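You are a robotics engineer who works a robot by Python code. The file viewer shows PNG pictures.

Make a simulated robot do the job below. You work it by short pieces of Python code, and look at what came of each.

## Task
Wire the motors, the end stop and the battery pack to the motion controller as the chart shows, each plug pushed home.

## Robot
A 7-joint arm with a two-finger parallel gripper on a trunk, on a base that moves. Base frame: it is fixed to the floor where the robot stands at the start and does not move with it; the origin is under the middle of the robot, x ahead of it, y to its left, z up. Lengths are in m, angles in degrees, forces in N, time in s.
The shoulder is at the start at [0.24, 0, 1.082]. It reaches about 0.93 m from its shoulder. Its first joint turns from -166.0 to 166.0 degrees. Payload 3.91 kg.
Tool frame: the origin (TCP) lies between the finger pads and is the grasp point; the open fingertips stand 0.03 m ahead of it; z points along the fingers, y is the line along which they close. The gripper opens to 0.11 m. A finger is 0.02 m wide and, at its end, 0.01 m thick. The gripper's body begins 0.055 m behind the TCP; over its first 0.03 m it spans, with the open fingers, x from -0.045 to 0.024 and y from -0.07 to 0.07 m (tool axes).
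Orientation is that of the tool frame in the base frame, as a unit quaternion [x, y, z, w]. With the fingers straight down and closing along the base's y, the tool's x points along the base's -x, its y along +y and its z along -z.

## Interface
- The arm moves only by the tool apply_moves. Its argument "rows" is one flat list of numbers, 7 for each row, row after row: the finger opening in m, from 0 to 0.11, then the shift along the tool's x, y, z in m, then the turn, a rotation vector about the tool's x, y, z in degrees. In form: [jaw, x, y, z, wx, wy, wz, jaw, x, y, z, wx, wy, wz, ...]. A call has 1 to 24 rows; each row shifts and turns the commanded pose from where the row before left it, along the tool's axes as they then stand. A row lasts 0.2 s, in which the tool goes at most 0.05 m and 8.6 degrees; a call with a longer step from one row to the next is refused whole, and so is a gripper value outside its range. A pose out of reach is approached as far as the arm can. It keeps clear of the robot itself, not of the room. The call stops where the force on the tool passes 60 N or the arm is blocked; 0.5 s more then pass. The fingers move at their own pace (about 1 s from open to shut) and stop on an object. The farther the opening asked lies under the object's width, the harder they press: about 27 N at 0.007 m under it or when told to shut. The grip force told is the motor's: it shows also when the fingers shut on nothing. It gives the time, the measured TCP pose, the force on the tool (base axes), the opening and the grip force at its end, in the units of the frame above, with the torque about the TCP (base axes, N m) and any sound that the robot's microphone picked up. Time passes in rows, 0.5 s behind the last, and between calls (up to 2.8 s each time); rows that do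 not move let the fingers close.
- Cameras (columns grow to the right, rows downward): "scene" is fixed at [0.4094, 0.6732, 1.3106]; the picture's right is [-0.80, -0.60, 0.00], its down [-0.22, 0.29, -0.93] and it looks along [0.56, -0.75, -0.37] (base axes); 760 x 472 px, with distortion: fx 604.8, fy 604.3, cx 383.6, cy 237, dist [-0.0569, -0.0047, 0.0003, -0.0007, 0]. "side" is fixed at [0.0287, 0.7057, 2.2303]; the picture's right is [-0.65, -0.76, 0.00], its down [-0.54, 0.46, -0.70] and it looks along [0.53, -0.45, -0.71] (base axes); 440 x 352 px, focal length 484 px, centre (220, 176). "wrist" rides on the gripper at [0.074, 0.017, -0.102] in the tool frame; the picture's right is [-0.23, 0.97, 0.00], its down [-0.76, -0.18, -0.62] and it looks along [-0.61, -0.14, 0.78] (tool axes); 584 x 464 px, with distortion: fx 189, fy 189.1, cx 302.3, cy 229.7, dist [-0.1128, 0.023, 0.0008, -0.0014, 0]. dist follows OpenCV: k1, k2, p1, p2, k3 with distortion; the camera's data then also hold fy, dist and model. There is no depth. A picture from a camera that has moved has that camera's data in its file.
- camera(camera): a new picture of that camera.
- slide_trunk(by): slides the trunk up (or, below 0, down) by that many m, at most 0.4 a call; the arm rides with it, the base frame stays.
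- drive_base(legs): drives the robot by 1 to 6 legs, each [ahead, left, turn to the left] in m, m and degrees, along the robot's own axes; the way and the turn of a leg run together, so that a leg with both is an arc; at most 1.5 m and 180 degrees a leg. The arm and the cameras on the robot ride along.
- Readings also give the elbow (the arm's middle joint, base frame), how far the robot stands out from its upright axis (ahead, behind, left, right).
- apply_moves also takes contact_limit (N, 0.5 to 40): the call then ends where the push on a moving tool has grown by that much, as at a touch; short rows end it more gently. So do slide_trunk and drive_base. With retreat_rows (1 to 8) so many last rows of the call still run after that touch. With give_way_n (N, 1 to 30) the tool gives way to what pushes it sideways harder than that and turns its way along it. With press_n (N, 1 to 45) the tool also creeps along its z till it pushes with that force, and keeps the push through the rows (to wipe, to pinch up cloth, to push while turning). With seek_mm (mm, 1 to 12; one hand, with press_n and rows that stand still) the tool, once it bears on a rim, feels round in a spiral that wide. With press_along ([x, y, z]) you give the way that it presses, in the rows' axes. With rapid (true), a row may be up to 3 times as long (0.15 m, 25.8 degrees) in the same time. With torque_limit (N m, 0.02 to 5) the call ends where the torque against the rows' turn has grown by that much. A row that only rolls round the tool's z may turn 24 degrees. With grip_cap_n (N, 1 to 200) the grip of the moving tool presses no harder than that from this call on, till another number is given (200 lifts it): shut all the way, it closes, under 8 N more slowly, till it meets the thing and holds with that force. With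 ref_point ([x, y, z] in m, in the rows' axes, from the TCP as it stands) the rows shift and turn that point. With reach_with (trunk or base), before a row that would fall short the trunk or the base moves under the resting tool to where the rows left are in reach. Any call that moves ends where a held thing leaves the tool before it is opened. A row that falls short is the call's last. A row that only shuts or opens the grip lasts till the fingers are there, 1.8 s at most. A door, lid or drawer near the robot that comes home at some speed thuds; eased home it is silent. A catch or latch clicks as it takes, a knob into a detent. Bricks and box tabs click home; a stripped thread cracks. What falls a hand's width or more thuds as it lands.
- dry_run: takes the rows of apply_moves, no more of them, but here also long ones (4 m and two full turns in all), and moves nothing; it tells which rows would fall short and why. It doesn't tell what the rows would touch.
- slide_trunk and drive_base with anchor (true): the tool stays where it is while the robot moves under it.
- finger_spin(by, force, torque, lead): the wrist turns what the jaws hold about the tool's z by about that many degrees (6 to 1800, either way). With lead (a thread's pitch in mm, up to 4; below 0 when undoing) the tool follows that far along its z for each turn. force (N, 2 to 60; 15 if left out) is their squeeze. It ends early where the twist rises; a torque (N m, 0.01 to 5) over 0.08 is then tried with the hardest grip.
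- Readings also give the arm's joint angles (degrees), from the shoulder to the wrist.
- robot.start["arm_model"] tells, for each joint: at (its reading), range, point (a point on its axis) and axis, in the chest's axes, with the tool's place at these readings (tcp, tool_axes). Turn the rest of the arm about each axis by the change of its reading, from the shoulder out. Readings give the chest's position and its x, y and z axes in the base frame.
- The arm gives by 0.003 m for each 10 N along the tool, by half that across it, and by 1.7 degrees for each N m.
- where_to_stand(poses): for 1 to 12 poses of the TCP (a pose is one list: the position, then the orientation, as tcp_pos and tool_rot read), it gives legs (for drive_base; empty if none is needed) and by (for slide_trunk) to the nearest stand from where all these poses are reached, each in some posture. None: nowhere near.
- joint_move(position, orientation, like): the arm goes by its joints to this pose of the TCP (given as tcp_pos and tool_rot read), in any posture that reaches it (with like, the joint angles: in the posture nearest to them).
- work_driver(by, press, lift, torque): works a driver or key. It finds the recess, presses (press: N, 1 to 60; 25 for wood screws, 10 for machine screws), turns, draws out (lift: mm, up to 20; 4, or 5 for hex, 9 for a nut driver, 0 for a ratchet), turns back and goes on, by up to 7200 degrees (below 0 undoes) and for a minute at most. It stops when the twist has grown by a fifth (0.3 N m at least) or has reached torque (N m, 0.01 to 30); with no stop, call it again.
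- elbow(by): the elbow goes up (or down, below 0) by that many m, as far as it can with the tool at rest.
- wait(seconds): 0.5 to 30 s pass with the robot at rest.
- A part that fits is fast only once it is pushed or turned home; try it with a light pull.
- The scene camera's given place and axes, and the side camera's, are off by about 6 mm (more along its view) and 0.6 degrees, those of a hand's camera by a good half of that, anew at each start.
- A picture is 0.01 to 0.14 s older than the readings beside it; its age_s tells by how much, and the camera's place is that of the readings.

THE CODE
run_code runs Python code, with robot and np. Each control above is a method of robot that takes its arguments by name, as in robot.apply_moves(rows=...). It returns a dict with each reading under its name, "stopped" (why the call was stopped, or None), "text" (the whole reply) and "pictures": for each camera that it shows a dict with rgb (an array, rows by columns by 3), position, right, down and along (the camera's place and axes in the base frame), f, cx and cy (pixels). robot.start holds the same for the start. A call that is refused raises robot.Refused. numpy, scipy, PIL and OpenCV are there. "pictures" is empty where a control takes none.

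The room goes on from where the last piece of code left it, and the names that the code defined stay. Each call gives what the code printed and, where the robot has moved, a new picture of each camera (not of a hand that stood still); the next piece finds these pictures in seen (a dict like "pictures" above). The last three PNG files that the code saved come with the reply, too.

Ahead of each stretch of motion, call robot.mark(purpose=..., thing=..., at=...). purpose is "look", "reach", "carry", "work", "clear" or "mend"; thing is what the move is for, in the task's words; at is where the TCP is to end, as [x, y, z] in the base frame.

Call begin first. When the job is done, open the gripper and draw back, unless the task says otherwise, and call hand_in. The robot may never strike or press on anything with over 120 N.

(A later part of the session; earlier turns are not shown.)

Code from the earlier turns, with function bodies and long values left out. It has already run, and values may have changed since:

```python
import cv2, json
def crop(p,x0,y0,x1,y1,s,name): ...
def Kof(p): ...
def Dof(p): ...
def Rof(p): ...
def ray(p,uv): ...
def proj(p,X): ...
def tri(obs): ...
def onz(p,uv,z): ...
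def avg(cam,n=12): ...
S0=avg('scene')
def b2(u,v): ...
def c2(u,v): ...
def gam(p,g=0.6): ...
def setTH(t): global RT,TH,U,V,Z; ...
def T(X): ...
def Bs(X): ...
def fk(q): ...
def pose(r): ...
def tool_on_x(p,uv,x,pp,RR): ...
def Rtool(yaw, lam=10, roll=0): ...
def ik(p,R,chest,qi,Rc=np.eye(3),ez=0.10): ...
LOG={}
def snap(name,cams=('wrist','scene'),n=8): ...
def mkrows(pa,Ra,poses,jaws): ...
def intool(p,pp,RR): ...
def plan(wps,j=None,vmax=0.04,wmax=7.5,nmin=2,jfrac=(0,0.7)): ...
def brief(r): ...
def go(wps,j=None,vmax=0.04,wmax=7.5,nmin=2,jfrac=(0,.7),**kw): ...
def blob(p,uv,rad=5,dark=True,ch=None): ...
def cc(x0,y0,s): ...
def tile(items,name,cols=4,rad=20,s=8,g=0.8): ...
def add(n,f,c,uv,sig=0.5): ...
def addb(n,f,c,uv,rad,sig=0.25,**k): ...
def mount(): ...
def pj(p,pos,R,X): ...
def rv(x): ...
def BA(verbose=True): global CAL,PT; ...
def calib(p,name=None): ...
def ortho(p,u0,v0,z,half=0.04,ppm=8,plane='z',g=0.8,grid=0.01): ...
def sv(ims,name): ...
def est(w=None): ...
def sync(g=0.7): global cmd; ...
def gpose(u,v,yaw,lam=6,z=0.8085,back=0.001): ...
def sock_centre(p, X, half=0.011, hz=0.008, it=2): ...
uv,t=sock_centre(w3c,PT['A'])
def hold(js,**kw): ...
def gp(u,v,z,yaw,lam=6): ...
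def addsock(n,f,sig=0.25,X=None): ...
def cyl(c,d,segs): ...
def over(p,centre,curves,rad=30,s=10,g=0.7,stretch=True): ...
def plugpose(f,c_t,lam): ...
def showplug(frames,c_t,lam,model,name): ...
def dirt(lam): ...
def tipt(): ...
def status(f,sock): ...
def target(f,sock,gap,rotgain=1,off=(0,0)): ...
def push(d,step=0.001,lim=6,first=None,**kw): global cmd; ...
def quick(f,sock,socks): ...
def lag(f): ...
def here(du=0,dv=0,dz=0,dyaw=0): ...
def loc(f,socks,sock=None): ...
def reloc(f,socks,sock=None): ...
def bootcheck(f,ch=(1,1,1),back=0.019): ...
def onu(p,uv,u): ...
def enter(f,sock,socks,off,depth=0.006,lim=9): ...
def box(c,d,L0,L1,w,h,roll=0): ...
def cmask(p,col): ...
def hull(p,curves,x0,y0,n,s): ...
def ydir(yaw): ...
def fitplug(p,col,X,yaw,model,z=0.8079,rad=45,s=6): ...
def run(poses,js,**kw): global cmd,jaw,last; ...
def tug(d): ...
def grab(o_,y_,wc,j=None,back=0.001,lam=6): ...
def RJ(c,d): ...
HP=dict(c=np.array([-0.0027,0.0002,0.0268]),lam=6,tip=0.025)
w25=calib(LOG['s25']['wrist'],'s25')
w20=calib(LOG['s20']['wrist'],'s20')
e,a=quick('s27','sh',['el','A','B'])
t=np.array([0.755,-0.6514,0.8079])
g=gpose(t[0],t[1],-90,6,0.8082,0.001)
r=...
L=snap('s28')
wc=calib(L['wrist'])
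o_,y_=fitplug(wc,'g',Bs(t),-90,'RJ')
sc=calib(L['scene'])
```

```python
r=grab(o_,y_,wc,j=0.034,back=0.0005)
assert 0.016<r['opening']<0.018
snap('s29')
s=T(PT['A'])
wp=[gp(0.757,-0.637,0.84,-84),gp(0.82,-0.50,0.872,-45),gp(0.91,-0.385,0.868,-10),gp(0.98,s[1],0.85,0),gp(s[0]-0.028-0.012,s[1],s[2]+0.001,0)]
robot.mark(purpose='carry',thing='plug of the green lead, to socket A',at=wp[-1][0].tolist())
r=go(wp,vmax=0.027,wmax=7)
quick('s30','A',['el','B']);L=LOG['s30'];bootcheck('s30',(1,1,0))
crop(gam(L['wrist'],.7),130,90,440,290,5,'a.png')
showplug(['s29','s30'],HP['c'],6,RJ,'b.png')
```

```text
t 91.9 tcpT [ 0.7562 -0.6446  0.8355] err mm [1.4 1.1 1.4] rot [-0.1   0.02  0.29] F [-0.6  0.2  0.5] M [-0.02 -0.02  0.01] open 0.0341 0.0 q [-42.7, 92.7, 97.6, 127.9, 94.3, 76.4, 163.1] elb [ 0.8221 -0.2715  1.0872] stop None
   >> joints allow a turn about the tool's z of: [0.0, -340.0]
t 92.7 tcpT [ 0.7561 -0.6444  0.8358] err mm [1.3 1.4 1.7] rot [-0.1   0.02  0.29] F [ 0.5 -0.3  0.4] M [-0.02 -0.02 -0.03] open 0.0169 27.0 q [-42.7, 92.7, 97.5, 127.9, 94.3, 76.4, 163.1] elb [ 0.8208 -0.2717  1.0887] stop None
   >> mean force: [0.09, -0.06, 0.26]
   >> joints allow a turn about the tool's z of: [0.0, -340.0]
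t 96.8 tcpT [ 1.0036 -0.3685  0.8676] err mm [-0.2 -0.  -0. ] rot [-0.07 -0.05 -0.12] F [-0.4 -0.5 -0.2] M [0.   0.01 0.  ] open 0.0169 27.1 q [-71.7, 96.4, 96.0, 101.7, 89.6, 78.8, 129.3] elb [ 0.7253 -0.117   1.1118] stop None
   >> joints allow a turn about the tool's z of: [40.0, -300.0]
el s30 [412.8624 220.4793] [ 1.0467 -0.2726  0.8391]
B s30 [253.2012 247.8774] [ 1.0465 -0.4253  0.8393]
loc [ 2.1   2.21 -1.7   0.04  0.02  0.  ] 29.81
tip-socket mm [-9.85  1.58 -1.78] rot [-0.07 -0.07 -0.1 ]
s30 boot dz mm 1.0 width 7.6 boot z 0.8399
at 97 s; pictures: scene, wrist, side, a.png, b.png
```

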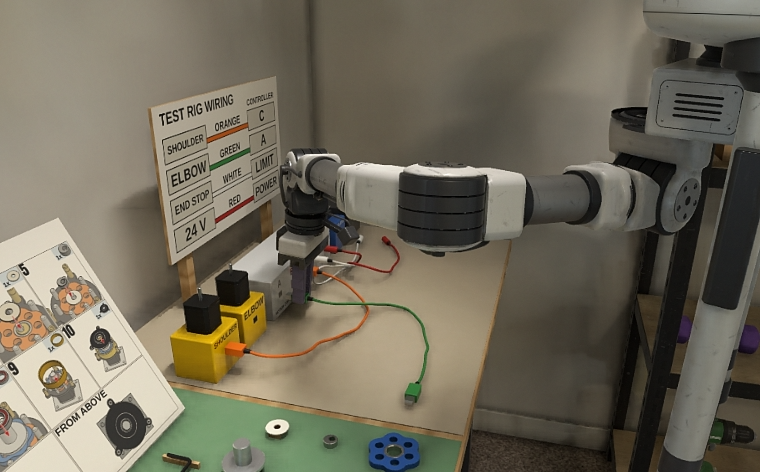

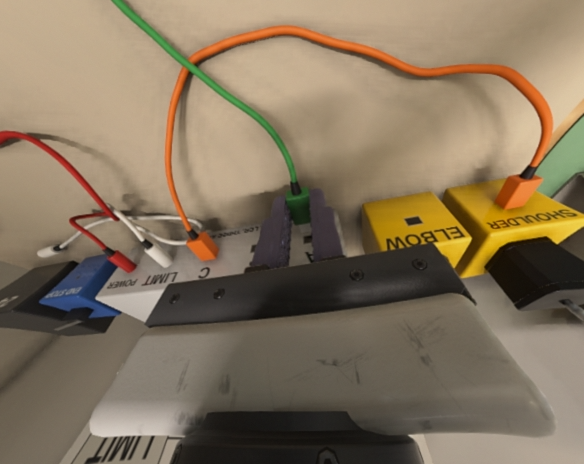

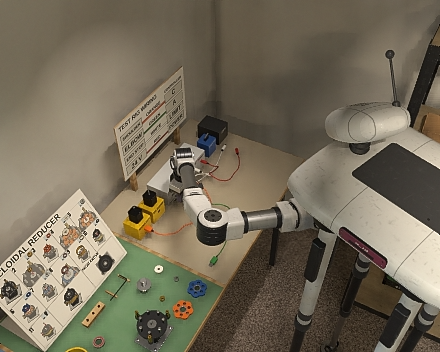

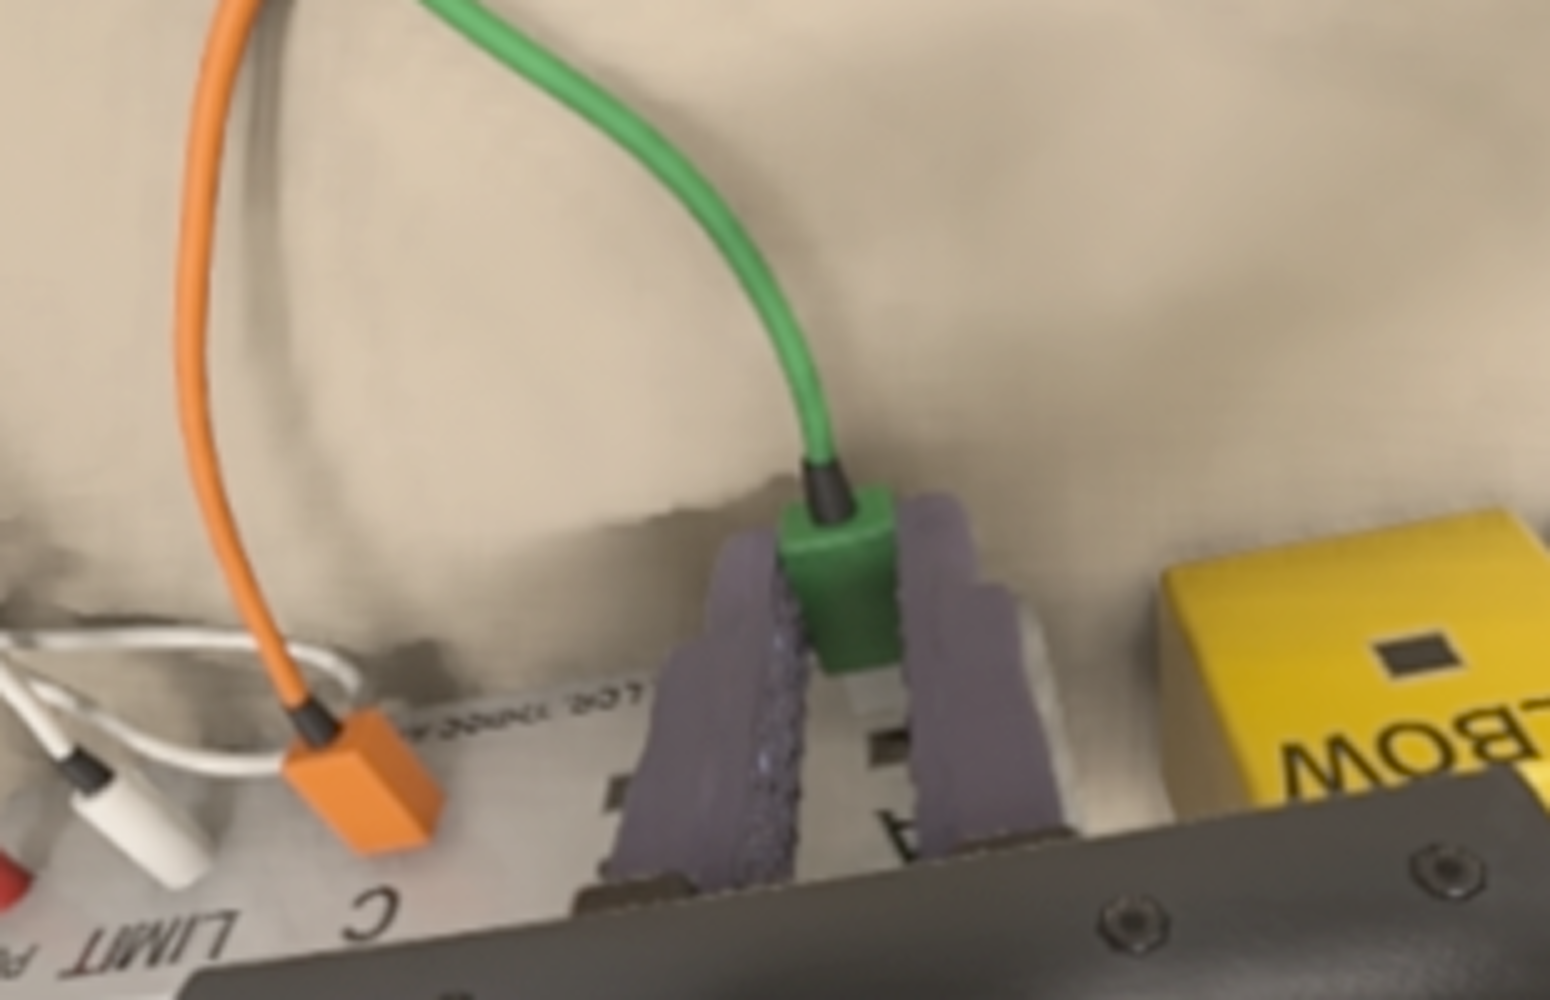

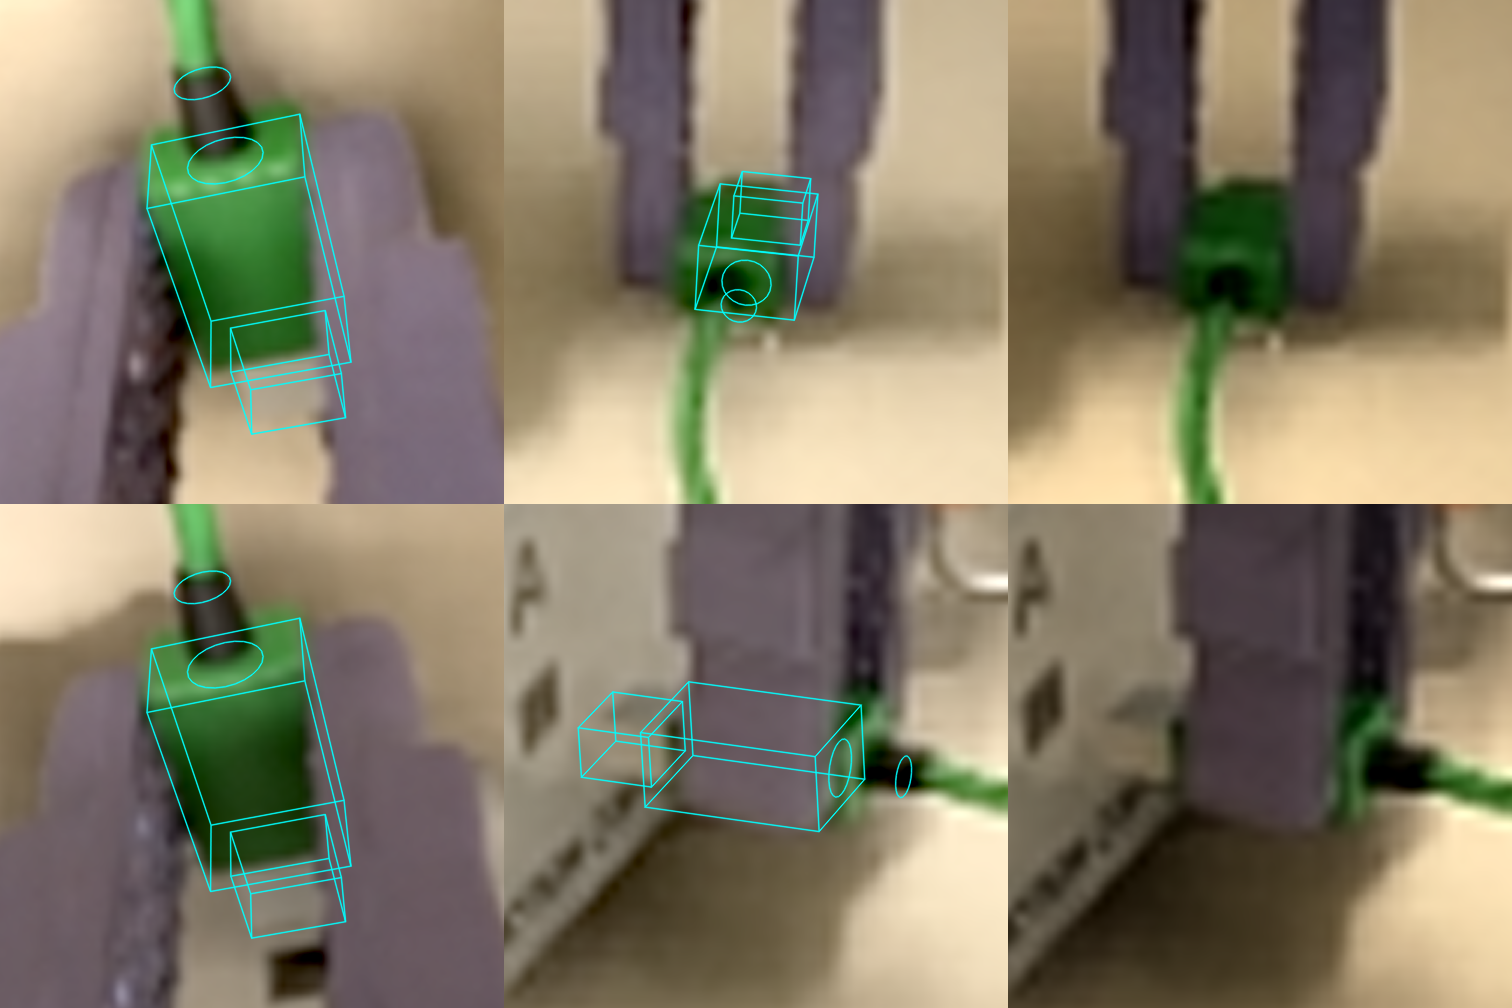

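```python
ts=[sock_centre(calib(LOG[f]['wrist'],f),PT['C']+Z*0.0205,0.011,0.0095,3)[1] for f in('s6','s7','s9')];print(ts)
PT['Clet']=Bs(np.mean(ts,0))
def addsock(n,f,sig=0.25,X=None):
    wc=calib(LOG[f]['wrist']);small=n in('LIM','POW','ES','BAT')
    uv,t=sock_centre(wc,PT[n] if X is None else X,*( (0.006,0.006) if small else (0.011,0.0095) if 'let' in n else (0.011,0.008)),it=3);print(n,f,uv,t);add(n,f,'wrist',uv,0.4 if 'let' in n else sig)
HP=dict(c=np.array([-0.0011,0.0002,0.0274]),lam=6,tip=0.025)
reloc('s30',['el','Clet'],'A');bootcheck('s30',(1,1,0))
w30=calib(LOG['s30']['wrist'],'s30')
sv([[ortho(p,*T(PT[k]),half=.0125,ppm=20,plane='u',grid=0.005,g=.6) for p,k in((w30,'Clet'),(w30,'A'),(w30,'el'))]],'a.png')
showplug(['s30'],HP['c'],6,RJ,'b.png')
```

```text
[array([ 1.0466, -0.4703,  0.8757]), array([ 1.0466, -0.4739,  0.8617]), array([ 1.0466, -0.4739,  0.8618])]
el s30 [412.8624 220.4793] [ 1.0467 -0.2726  0.8391]
Clet s30 [200.1942 281.2421] [ 1.0466 -0.4745  0.8704]
loc [ 1.22  1.3  -2.29  0.45  0.2  -0.25] 43.5
tip-socket mm [-12.53   1.12  -3.14] rot [ 0.37 -0.05 -0.35]
s30 boot dz mm 2.1 width 7.0 boot z 0.8397
at 97 s; pictures: a.png, b.png
```

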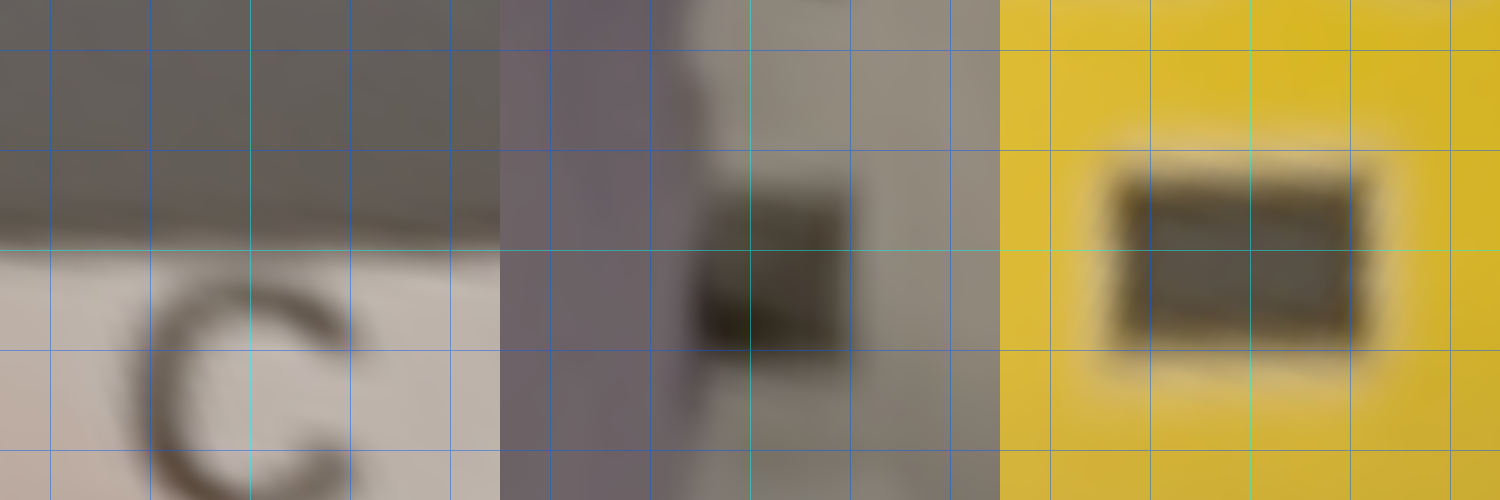

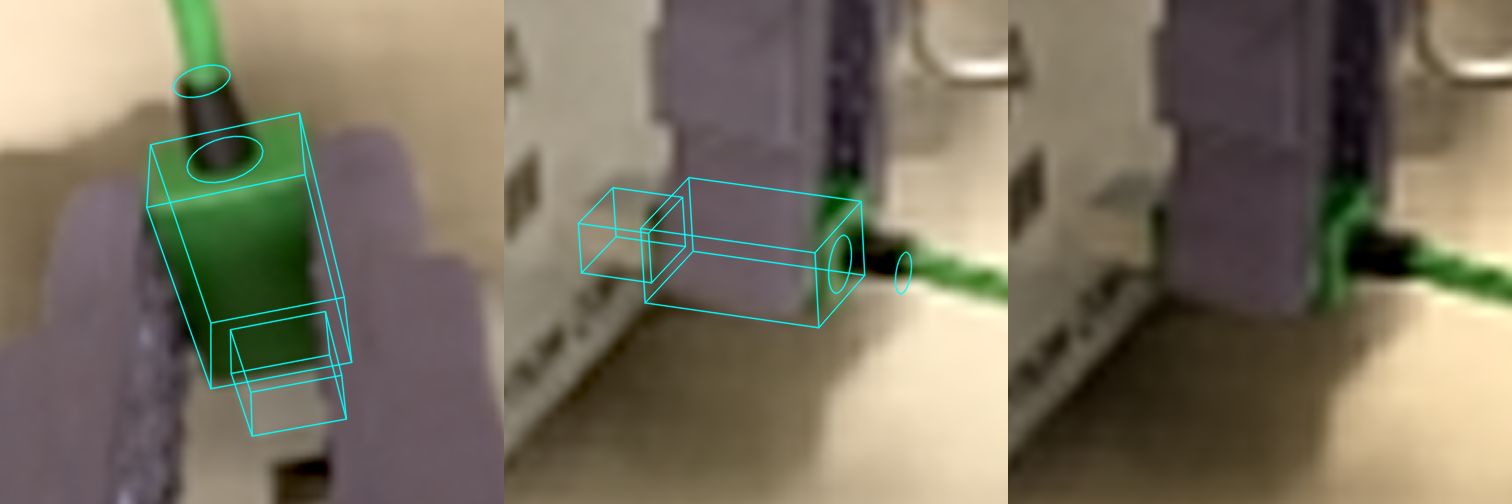

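```python
HP=dict(c=np.array([-0.0006,0.0002,0.0274]),lam=6,tip=0.025)
reloc('s30',['el'],'A');bootcheck('s30',(1,1,0))
w30=calib(LOG['s30']['wrist'],'s30')
sv([[ortho(p,*T(PT[k]),half=.0125,ppm=20,plane='u',grid=0.005,g=.6) for p,k in((w20,'C'),(w30,'A'),(w30,'el'))]],'a.png')
showplug(['s30'],HP['c'],6,RJ,'b.png')
```

```text
el s30 [412.8624 220.4793] [ 1.0467 -0.2726  0.8391]
loc [ 0.59 -0.14  0.33  0.03 -0.01 -0.05] 1.02
tip-socket mm [-14.11  -0.11  -0.56] rot [-0.1  -0.1  -0.15]
s30 boot dz mm -0.95 width 7.1 boot z 0.8392
at 97 s; pictures: a.png, b.png
```

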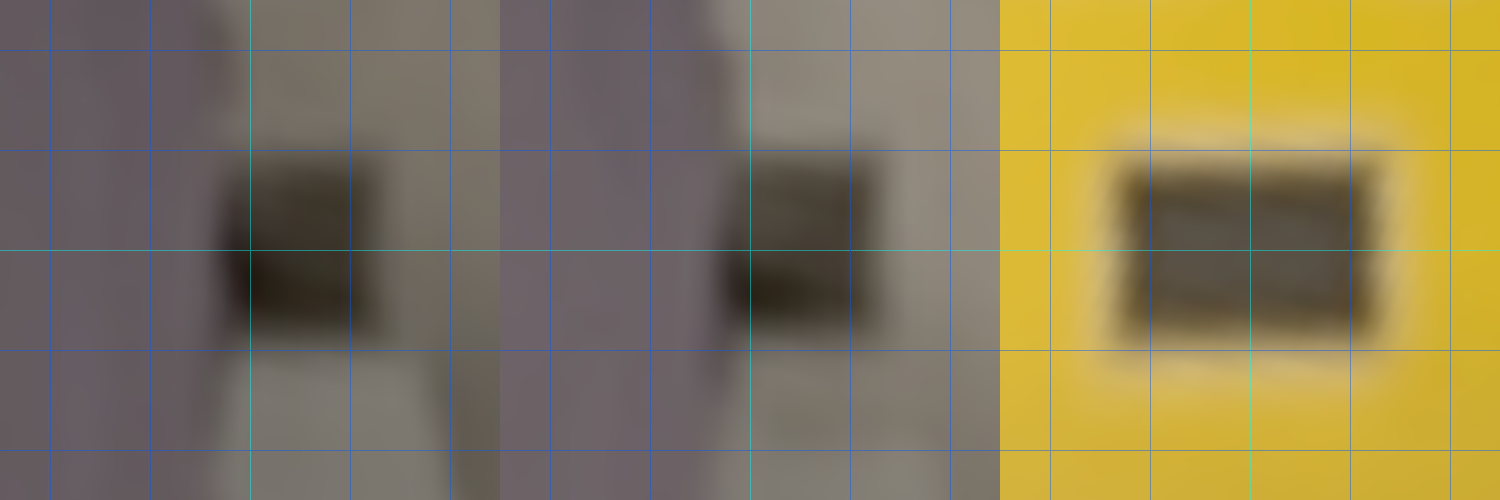

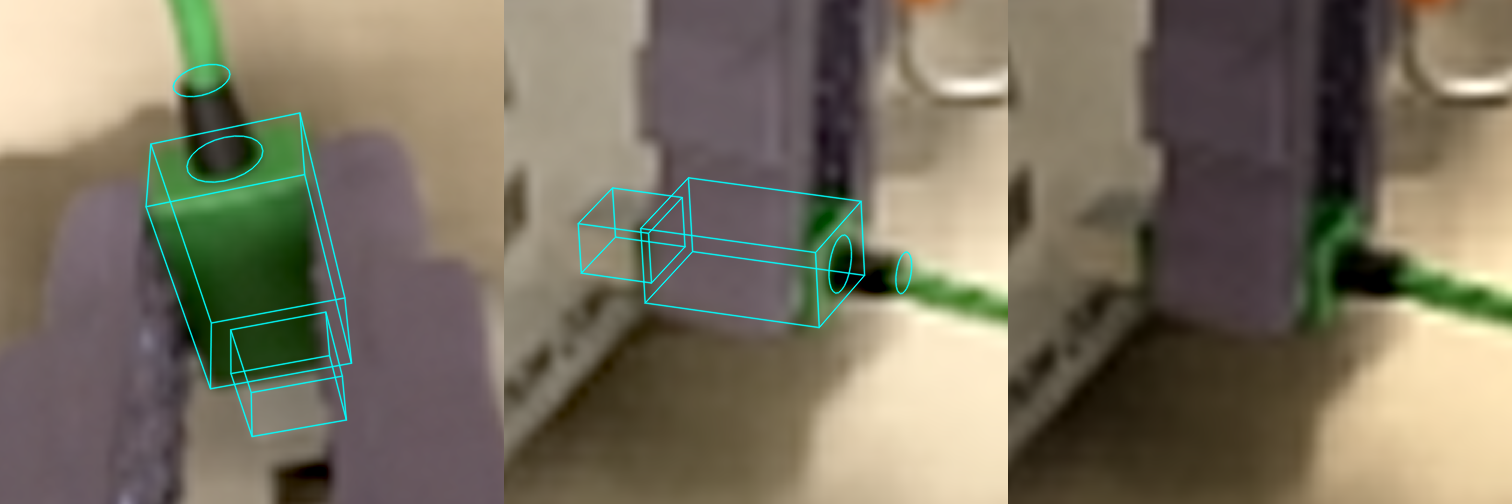

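```python
THING='plug of the green lead, into socket A'
r,e=enter('s30','A',['el'],(0.3,0.5))
if e[0]>2.5 and not r['stopped']:
    r=push((10-e[0])*1e-3+0.003,lim=15)
    quick('s31','A',['el']);bootcheck('s31',(1,1,0))
    showplug(['s30b','s31'],HP['c'],6,RJ,'b.png')
else: showplug(['s30a','s30b'],HP['c'],6,RJ,'b.png')
```

```text
tip-socket mm [-14.11  -0.11  -0.56] rot [-0.1  -0.1  -0.15]
t 97.9 tcpT [ 1.0142 -0.3668  0.8692] err mm [0.2 1.4 0.5] rot [-0.2  -0.26 -0.04] F [ 0.8  0.2 -0.8] M [-0.   -0.01  0.02] open 0.0169 26.9 q [-70.7, 96.4, 95.9, 99.5, 89.3, 79.0, 130.6] elb [ 0.7289 -0.1221  1.1121] stop None
   >> joints allow a turn about the tool's z of: [40.0, -300.0]
el s30a [412.0953 212.2255] [ 1.0467 -0.2737  0.8412]
loc [-0.16 -0.19 -0.29 -0.03  0.    0.01] 0.32
tip-socket mm [-4.15  1.82  0.48] rot [-0.11 -0.17  0.03]
s30a boot dz mm -1.14 width 6.2 boot z 0.84
tip-socket mm [-4.15  1.82  0.48] rot [-0.11 -0.17  0.03]
t 100.4 tcpT [ 1.0226 -0.3675  0.8701] err mm [-1.5  2.2  1.4] rot [-0.02  0.17  0.22] F [-5.5  0.8  3.1] M [0.04 0.08 0.01] open 0.0169 26.2 q [-69.2, 96.2, 96.0, 96.9, 88.7, 79.6, 131.4] elb [ 0.7376 -0.1303  1.1113] stop None
   >> joints allow a turn about the tool's z of: [40.0, -300.0]
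el s30b [415.3754 203.8971] [ 1.0467 -0.2742  0.8416]
loc [ 0.06 -0.52 -0.43 -0.05 -0.01 -0.  ] 0.95
tip-socket mm [4.31 0.04 1.31] rot [-0.03  0.28  0.24]
s30b boot dz mm -1.09 width 6.0 boot z 0.8412
t 102.4 tcpT [ 1.0281 -0.3679  0.8695] err mm [-4.7  1.8  0.8] rot [-0.14  0.66 -0.15] F [-13.8   0.9   2.9] M [ 0.01  0.23 -0.04] open 0.0169 27.4 q [-68.3, 96.1, 96.1, 95.1, 88.2, 80.0, 132.5] elb [ 0.7412 -0.1303  1.112 ] stop None
   >> joints allow a turn about the tool's z of: [40.0, -300.0]
   >> heard: snap
el s31 [416.5509 198.5456] [ 1.0467 -0.2735  0.8411]
loc [ 0.16 -0.29 -0.16 -0.02 -0.01 -0.01] 0.28
tip-socket mm [9.83 0.22 0.84] rot [-0.02  0.8   0.02]
s31 boot dz mm -0.34 width 7.1 boot z 0.8419
at 102 s; pictures: scene, wrist, side, b.png
```

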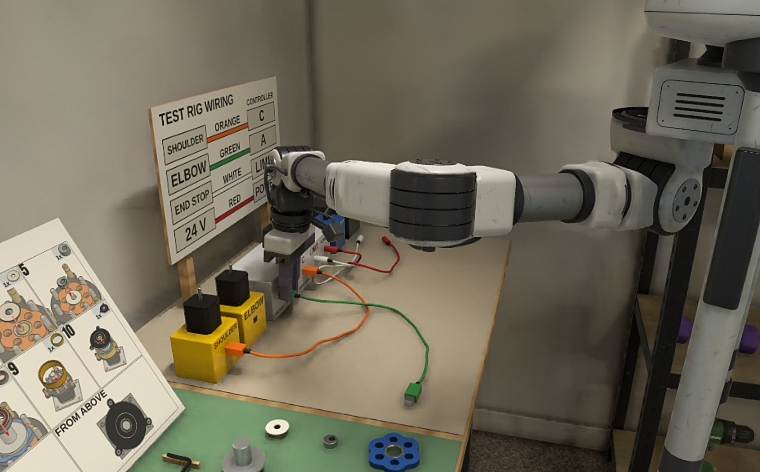

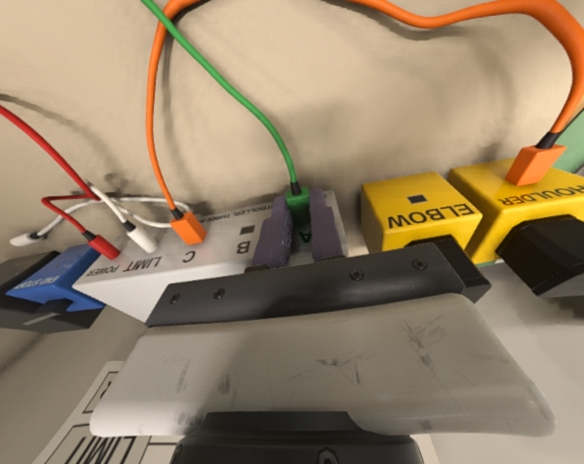

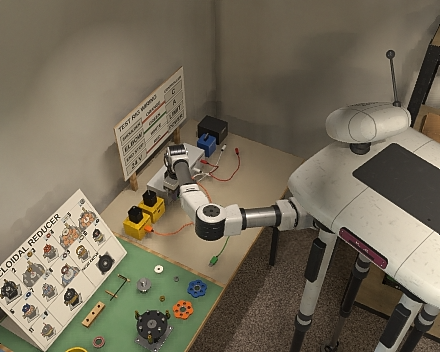

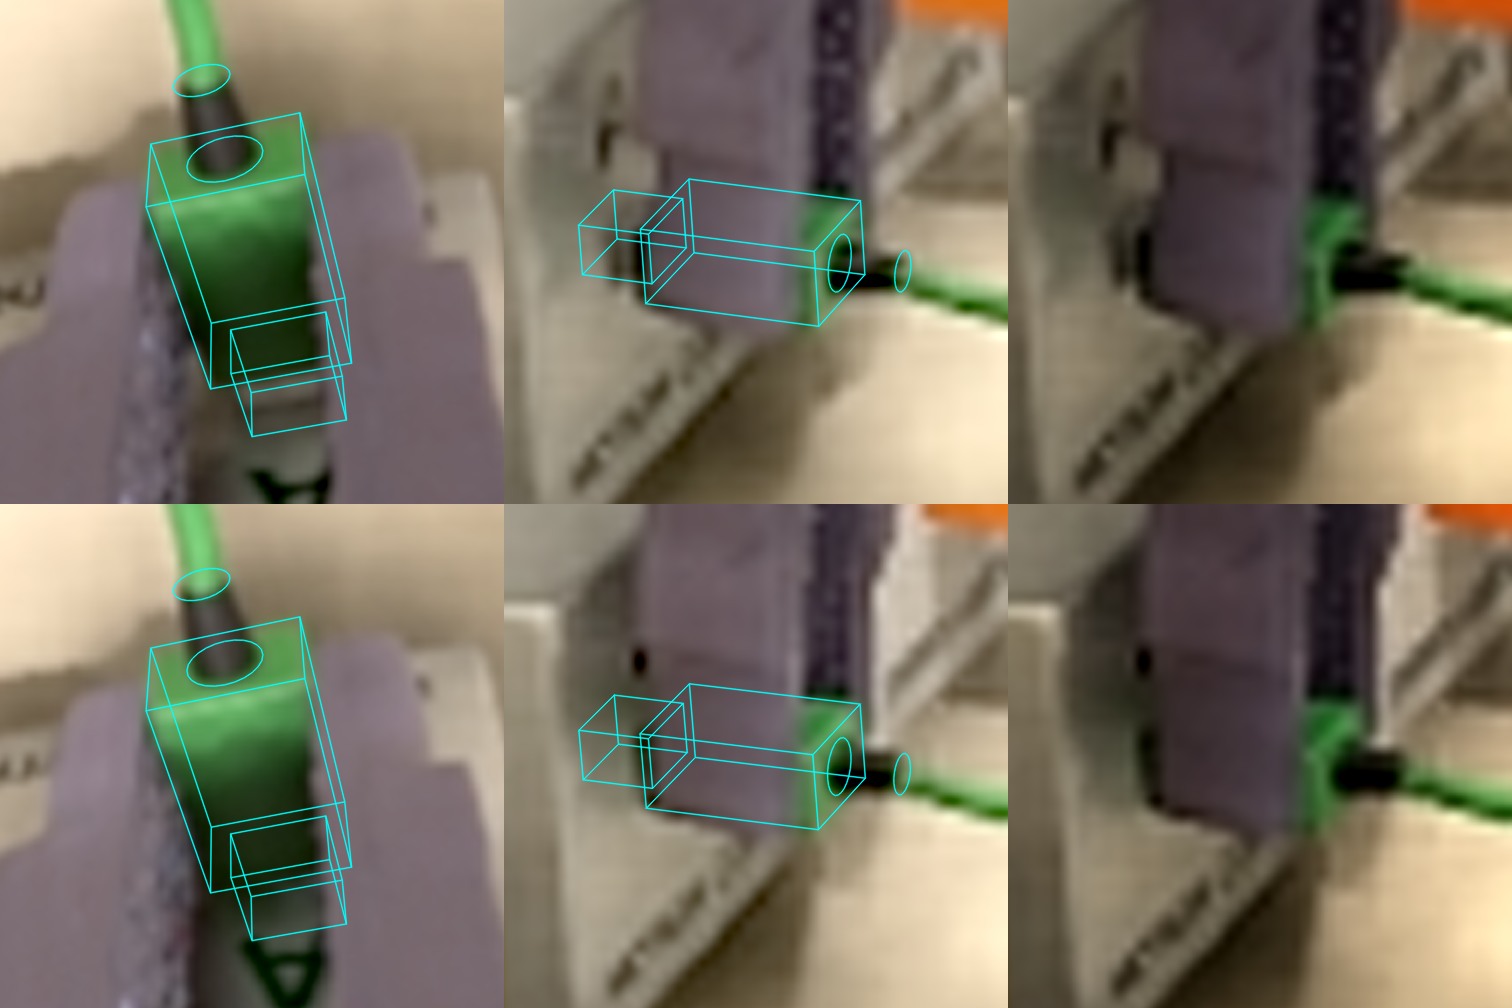

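```python
r=tug(0.0065)
e,a=quick('s32','A',['el'])
assert e[0]>9.3 and T(r['mean force'])[0]>1.5
def cen(p,col,uv,rad):
    m=cmask(p,col);m=cv2.morphologyEx(m.astype(np.float32),cv2.MORPH_OPEN,np.ones((5,5),np.uint8));x0,y0=int(uv[0])-rad,int(uv[1])-rad
    w=m[y0:y0+2*rad,x0:x0+2*rad];yy,xx=np.mgrid[y0:y0+2*rad,x0:x0+2*rad];return np.array([(w*xx).sum(),(w*yy).sum()])/w.sum()
sc=calib(LOG['s32']['scene']);uv=proj(sc,PT['gL'])[0]
t=T(onz(sc,uv+cen(sc,'g',uv,16)-cen(S0,'g',uv,16),0.8079));print(t,T(PT['gL']))
g=gpose(t[0],t[1],85,6,0.8082,0.001)
robot.mark(purpose='clear',thing='plug of the green lead',at=here(-0.012,0,0.03)[0].tolist())
hold([0.038])
robot.mark(purpose='reach',thing='other plug of the green lead',at=g[0].tolist())
r=go([here(-0.012,0,0.03),gp(0.90,-0.29,0.878,42),gp(t[0]+.006,t[1]-0.005,0.848,82),(g[0]+Z*0.016,g[1])],vmax=0.03,wmax=7.5)
L=snap('s33');sync(0.5);wc=calib(L['wrist'])
o_,y_=fitplug(wc,'g',Bs(t),85,'RJ')
sc=calib(L['scene'])
sv([[over(wc,Bs(o_),RJ(Bs(o_),ydir(y_)),36,7),over(sc,PT['A']-U*.01,RJ(PT['A']-U*0.014,U),21,12),over(sc,PT['A']-U*.01,[],21,12,1)]],'a.png')
```

```text
t 103.5 tcpT [ 1.0277 -0.3679  0.8691] err mm [1.4 1.8 0.4] rot [-0.27 -0.01 -0.04] F [-0.   0.8  2.2] M [ 0.02 -0.03 -0.02] open 0.0169 27.2 q [-68.8, 96.2, 96.0, 96.1, 88.9, 79.3, 131.8] elb [ 0.7379 -0.1288  1.1126] stop None
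   >> mean force: [-0.81, -0.04, 1.64]
   >> joints allow a turn about the tool's z of: [40.0, -300.0]
meanF [-0.7705  0.2529  1.64  ]
el s32 [416.6277 198.7875] [ 1.0467 -0.2752  0.8409]
loc [-0.16  0.29  0.16  0.02  0.01  0.01] 0.27
tip-socket mm [ 9.67 -0.03  1.2 ] rot [-0.1   0.03  0.15]
Traceback (most recent call last):
  File "code46", line 4, in <module>
    assert e[0]>9.3 and T(r['mean force'])[0]>1.5
           ^^^^^^^^^^^^^^^^^^^^^^^^^^^^^^^^^^^^^^
AssertionError
at 104 s; pictures: scene, wrist, side
```

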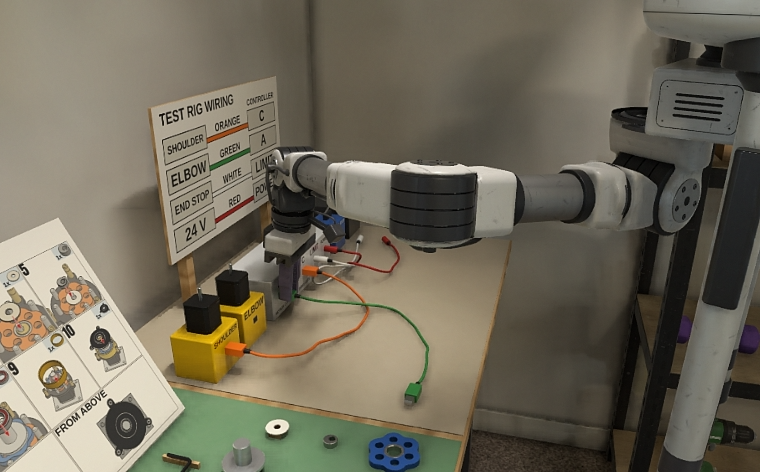

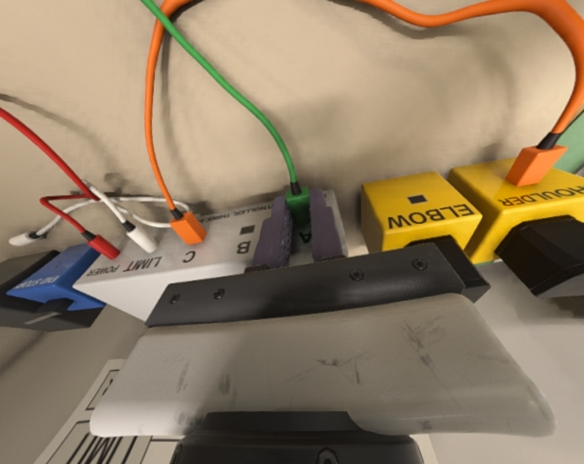

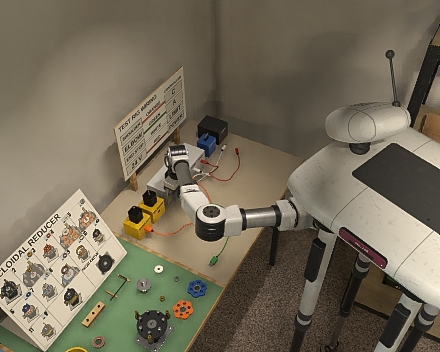

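```python
r=tug(0.0017)
e,a=quick('s32','A',['el'])
assert e[0]>9.2 and T(r['mean force'])[0]>1.5
def cen(p,col,uv,rad):
    m=cmask(p,col);m=cv2.morphologyEx(m.astype(np.float32),cv2.MORPH_OPEN,np.ones((5,5),np.uint8));x0,y0=int(uv[0])-rad,int(uv[1])-rad
    w=m[y0:y0+2*rad,x0:x0+2*rad];yy,xx=np.mgrid[y0:y0+2*rad,x0:x0+2*rad];return np.array([(w*xx).sum(),(w*yy).sum()])/w.sum()
sc=calib(LOG['s32']['scene']);uv=proj(sc,PT['gL'])[0]
t=T(onz(sc,uv+cen(sc,'g',uv,16)-cen(S0,'g',uv,16),0.8079));print(t,T(PT['gL']))
assert np.linalg.norm(t-T(PT['gL']))<0.02
g=gpose(t[0],t[1],85,6,0.8082,0.001)
robot.mark(purpose='clear',thing='plug of the green lead',at=here(-0.012,0,0.03)[0].tolist())
hold([0.038])
robot.mark(purpose='reach',thing='other plug of the green lead',at=g[0].tolist())
r=go([here(-0.012,0,0.03),gp(0.90,-0.29,0.878,42),gp(t[0]+.006,t[1]-0.005,0.848,82),(g[0]+Z*0.016,g[1])],vmax=0.03,wmax=7.5)
L=snap('s33');sync(0.5);wc=calib(L['wrist'])
o_,y_=fitplug(wc,'g',Bs(t),85,'RJ')
sc=calib(L['scene'])
sv([[over(wc,Bs(o_),RJ(Bs(o_),ydir(y_)),36,7),over(sc,PT['A']-U*.01,RJ(PT['A']-U*0.014,U),21,12),over(sc,PT['A']-U*.01,[],21,12,1)]],'a.png')
```

```text
t 104.6 tcpT [ 1.0274 -0.3693  0.8688] err mm [2.8 0.4 0.1] rot [-0.23 -0.37  0.09] F [ 4.9  0.9 -0.1] M [ 0.01 -0.12  0.05] open 0.0169 26.8 q [-69.0, 96.2, 96.1, 96.5, 89.2, 79.0, 131.5] elb [ 0.7354 -0.1294  1.1141] stop None
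   >> mean force: [5.06, 2.7, 0.12]
   >> joints allow a turn about the tool's z of: [40.0, -300.0]
meanF [5.6915 0.7073 0.12  ]
el s32 [416.6043 198.9264] [ 1.0467 -0.2748  0.8417]
loc [-0.36  0.41  0.16  0.02  0.01  0.02] 0.64
tip-socket mm [ 9.58 -0.13  1.32] rot [-0.07 -0.32  0.25]
[ 0.7678 -0.1959  0.8079] [ 0.7678 -0.1993  0.8078]
t 105.8 tcpT [ 1.0275 -0.3693  0.8688] err mm [2.9 0.5 0.1] rot [-0.23 -0.37  0.09] F [-0.1 -0.2 -0.6] M [ 0.01 -0.   -0.03] open 0.0379 0.1 q [-69.0, 96.2, 96.1, 96.5, 89.3, 79.0, 131.5] elb [ 0.7362 -0.1286  1.1143] stop None
   >> mean force: [0.05, 0.15, 0.3]
   >> joints allow a turn about the tool's z of: [40.0, -300.0]
t 109.3 tcpT [ 0.7685 -0.198   0.8503] err mm [1.  1.5 0.2] rot [-0.3  -0.14  0.27] F [-0.2  0.2 -0.4] M [-0.03  0.01  0.01] open 0.0379 0.0 q [-115.0, 103.2, 99.8, 136.6, 92.7, 77.0, 52.8] elb [ 0.4805 -0.0192  1.1529] stop None
   >> joints allow a turn about the tool's z of: [120.0, -220.0]
sync mm [ 1.35  1.23 -0.34] deg [-0.33 -0.18  0.24]
fit g [ 0.7692 -0.1957  0.8079] 87.5
at 109 s; pictures: scene, wrist, side, a.png
```

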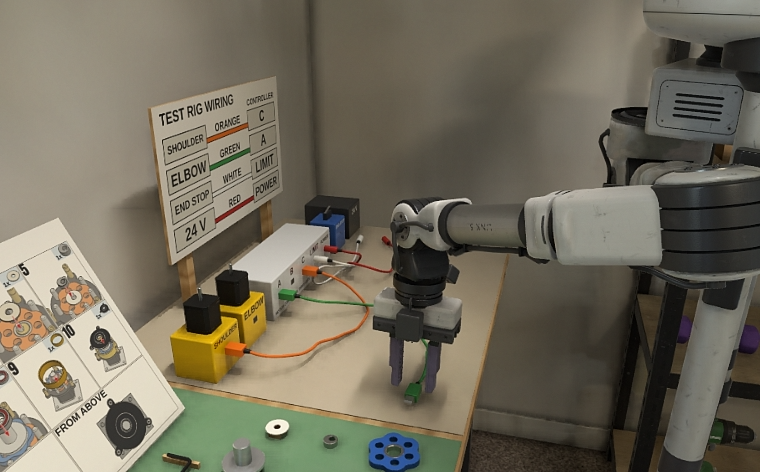

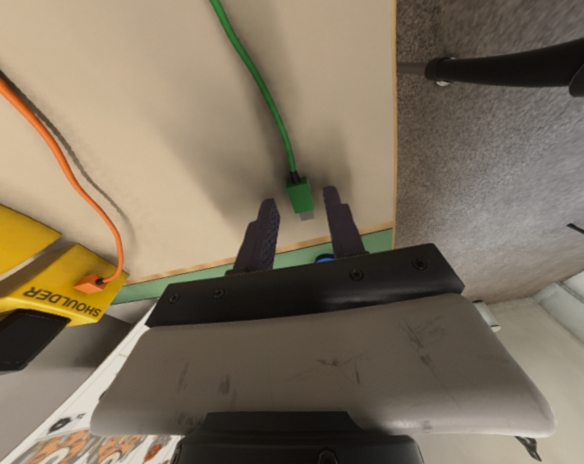

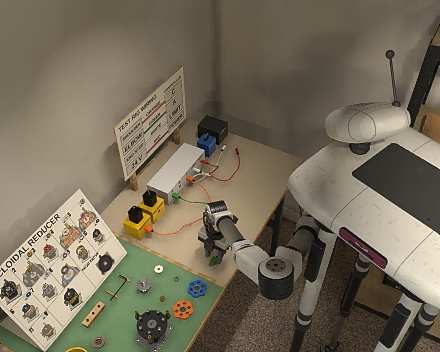

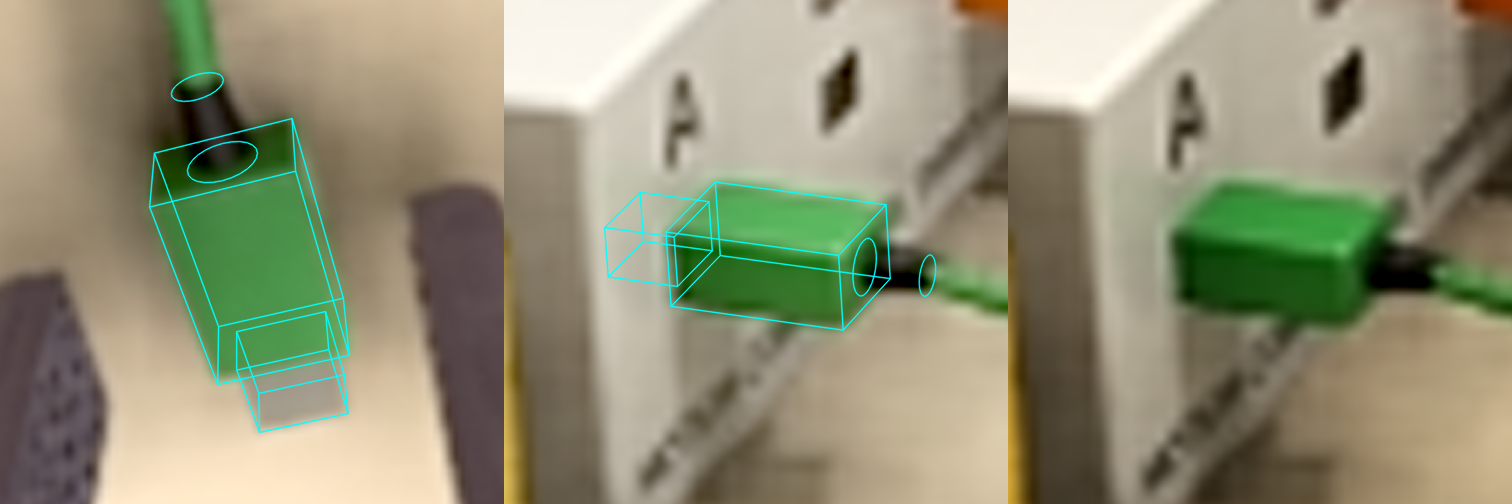

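```python
r=grab(o_,y_,wc,j=0.034,back=0.001)
assert 0.016<r['opening']<0.018
snap('s34')
s=T(PT['el'])
HP=dict(c=np.array([-0.0012,0.0002,0.0268]),lam=6,tip=0.025)
wp=[gp(0.777,-0.2,0.84,80),gp(0.87,-0.24,0.864,38),gp(0.965,s[1]+0.003,0.85,4),gp(s[0]-0.026-0.014,s[1],s[2]+0.001,0)]
robot.mark(purpose='carry',thing='plug of the green lead, to the elbow motor',at=wp[-1][0].tolist())
r=go(wp,vmax=0.027,wmax=7)
quick('s35','el',['B']);L=LOG['s35'];bootcheck('s35',(1,1,0))
w35=calib(LOG['s35']['wrist'],'s35')
sv([[ortho(p,*T(PT[k]),half=.0125,ppm=20,plane='u',grid=0.005,g=.6) for p,k in((w25,'sh'),(w35,'el'),(w35,'B'))]],'a.png')
showplug(['s34','s35'],HP['c'],6,RJ,'b.png')
```

```text
t 110.7 tcpT [ 0.7681 -0.2005  0.8339] err mm [ 0.1 -0.8 -0.2] rot [-0.27 -0.09 -0.22] F [ 0.4 -0.3  0.3] M [-0.04 -0.    0.  ] open 0.0339 0.0 q [-114.0, 102.1, 102.3, 136.3, 95.0, 76.4, 49.8] elb [ 0.4856 -0.0193  1.1423] stop None
   >> joints allow a turn about the tool's z of: [120.0, -220.0]
t 111.5 tcpT [ 0.7681 -0.2005  0.8339] err mm [ 0.1 -0.8 -0.2] rot [-0.27 -0.09 -0.22] F [0.3 0.7 0.2] M [-0.    0.02  0.  ] open 0.0171 26.8 q [-114.0, 102.1, 102.3, 136.3, 95.0, 76.4, 49.8] elb [ 0.4853 -0.0181  1.1424] stop None
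   >> mean force: [0.15, 0.17, 0.29]
   >> joints allow a turn about the tool's z of: [120.0, -220.0]
t 115.1 tcpT [ 1.0043 -0.2751  0.8655] err mm [ 0.3 -1.4 -2.4] rot [-0.06  0.07  0.22] F [ 0.8 -0.3 -0.8] M [-0.   -0.01 -0.01] open 0.0169 26.6 q [-80.7, 97.4, 97.2, 99.3, 87.5, 77.2, 140.9] elb [ 0.6823 -0.0835  1.1176] stop None
   >> joints allow a turn about the tool's z of: [30.0, -310.0]
B s35 [177.1614 261.5262] [ 1.0465 -0.4199  0.8422]
loc [-0.32 -0.29 -0.22  0.02  0.02 -0.05] 0.61
tip-socket mm [-13.69  -1.03  -2.03] rot [-0.04  0.09  0.19]
s35 boot dz mm 0.44 width 7.4 boot z 0.8395
at 115 s; pictures: scene, wrist, side, a.png, b.png
```

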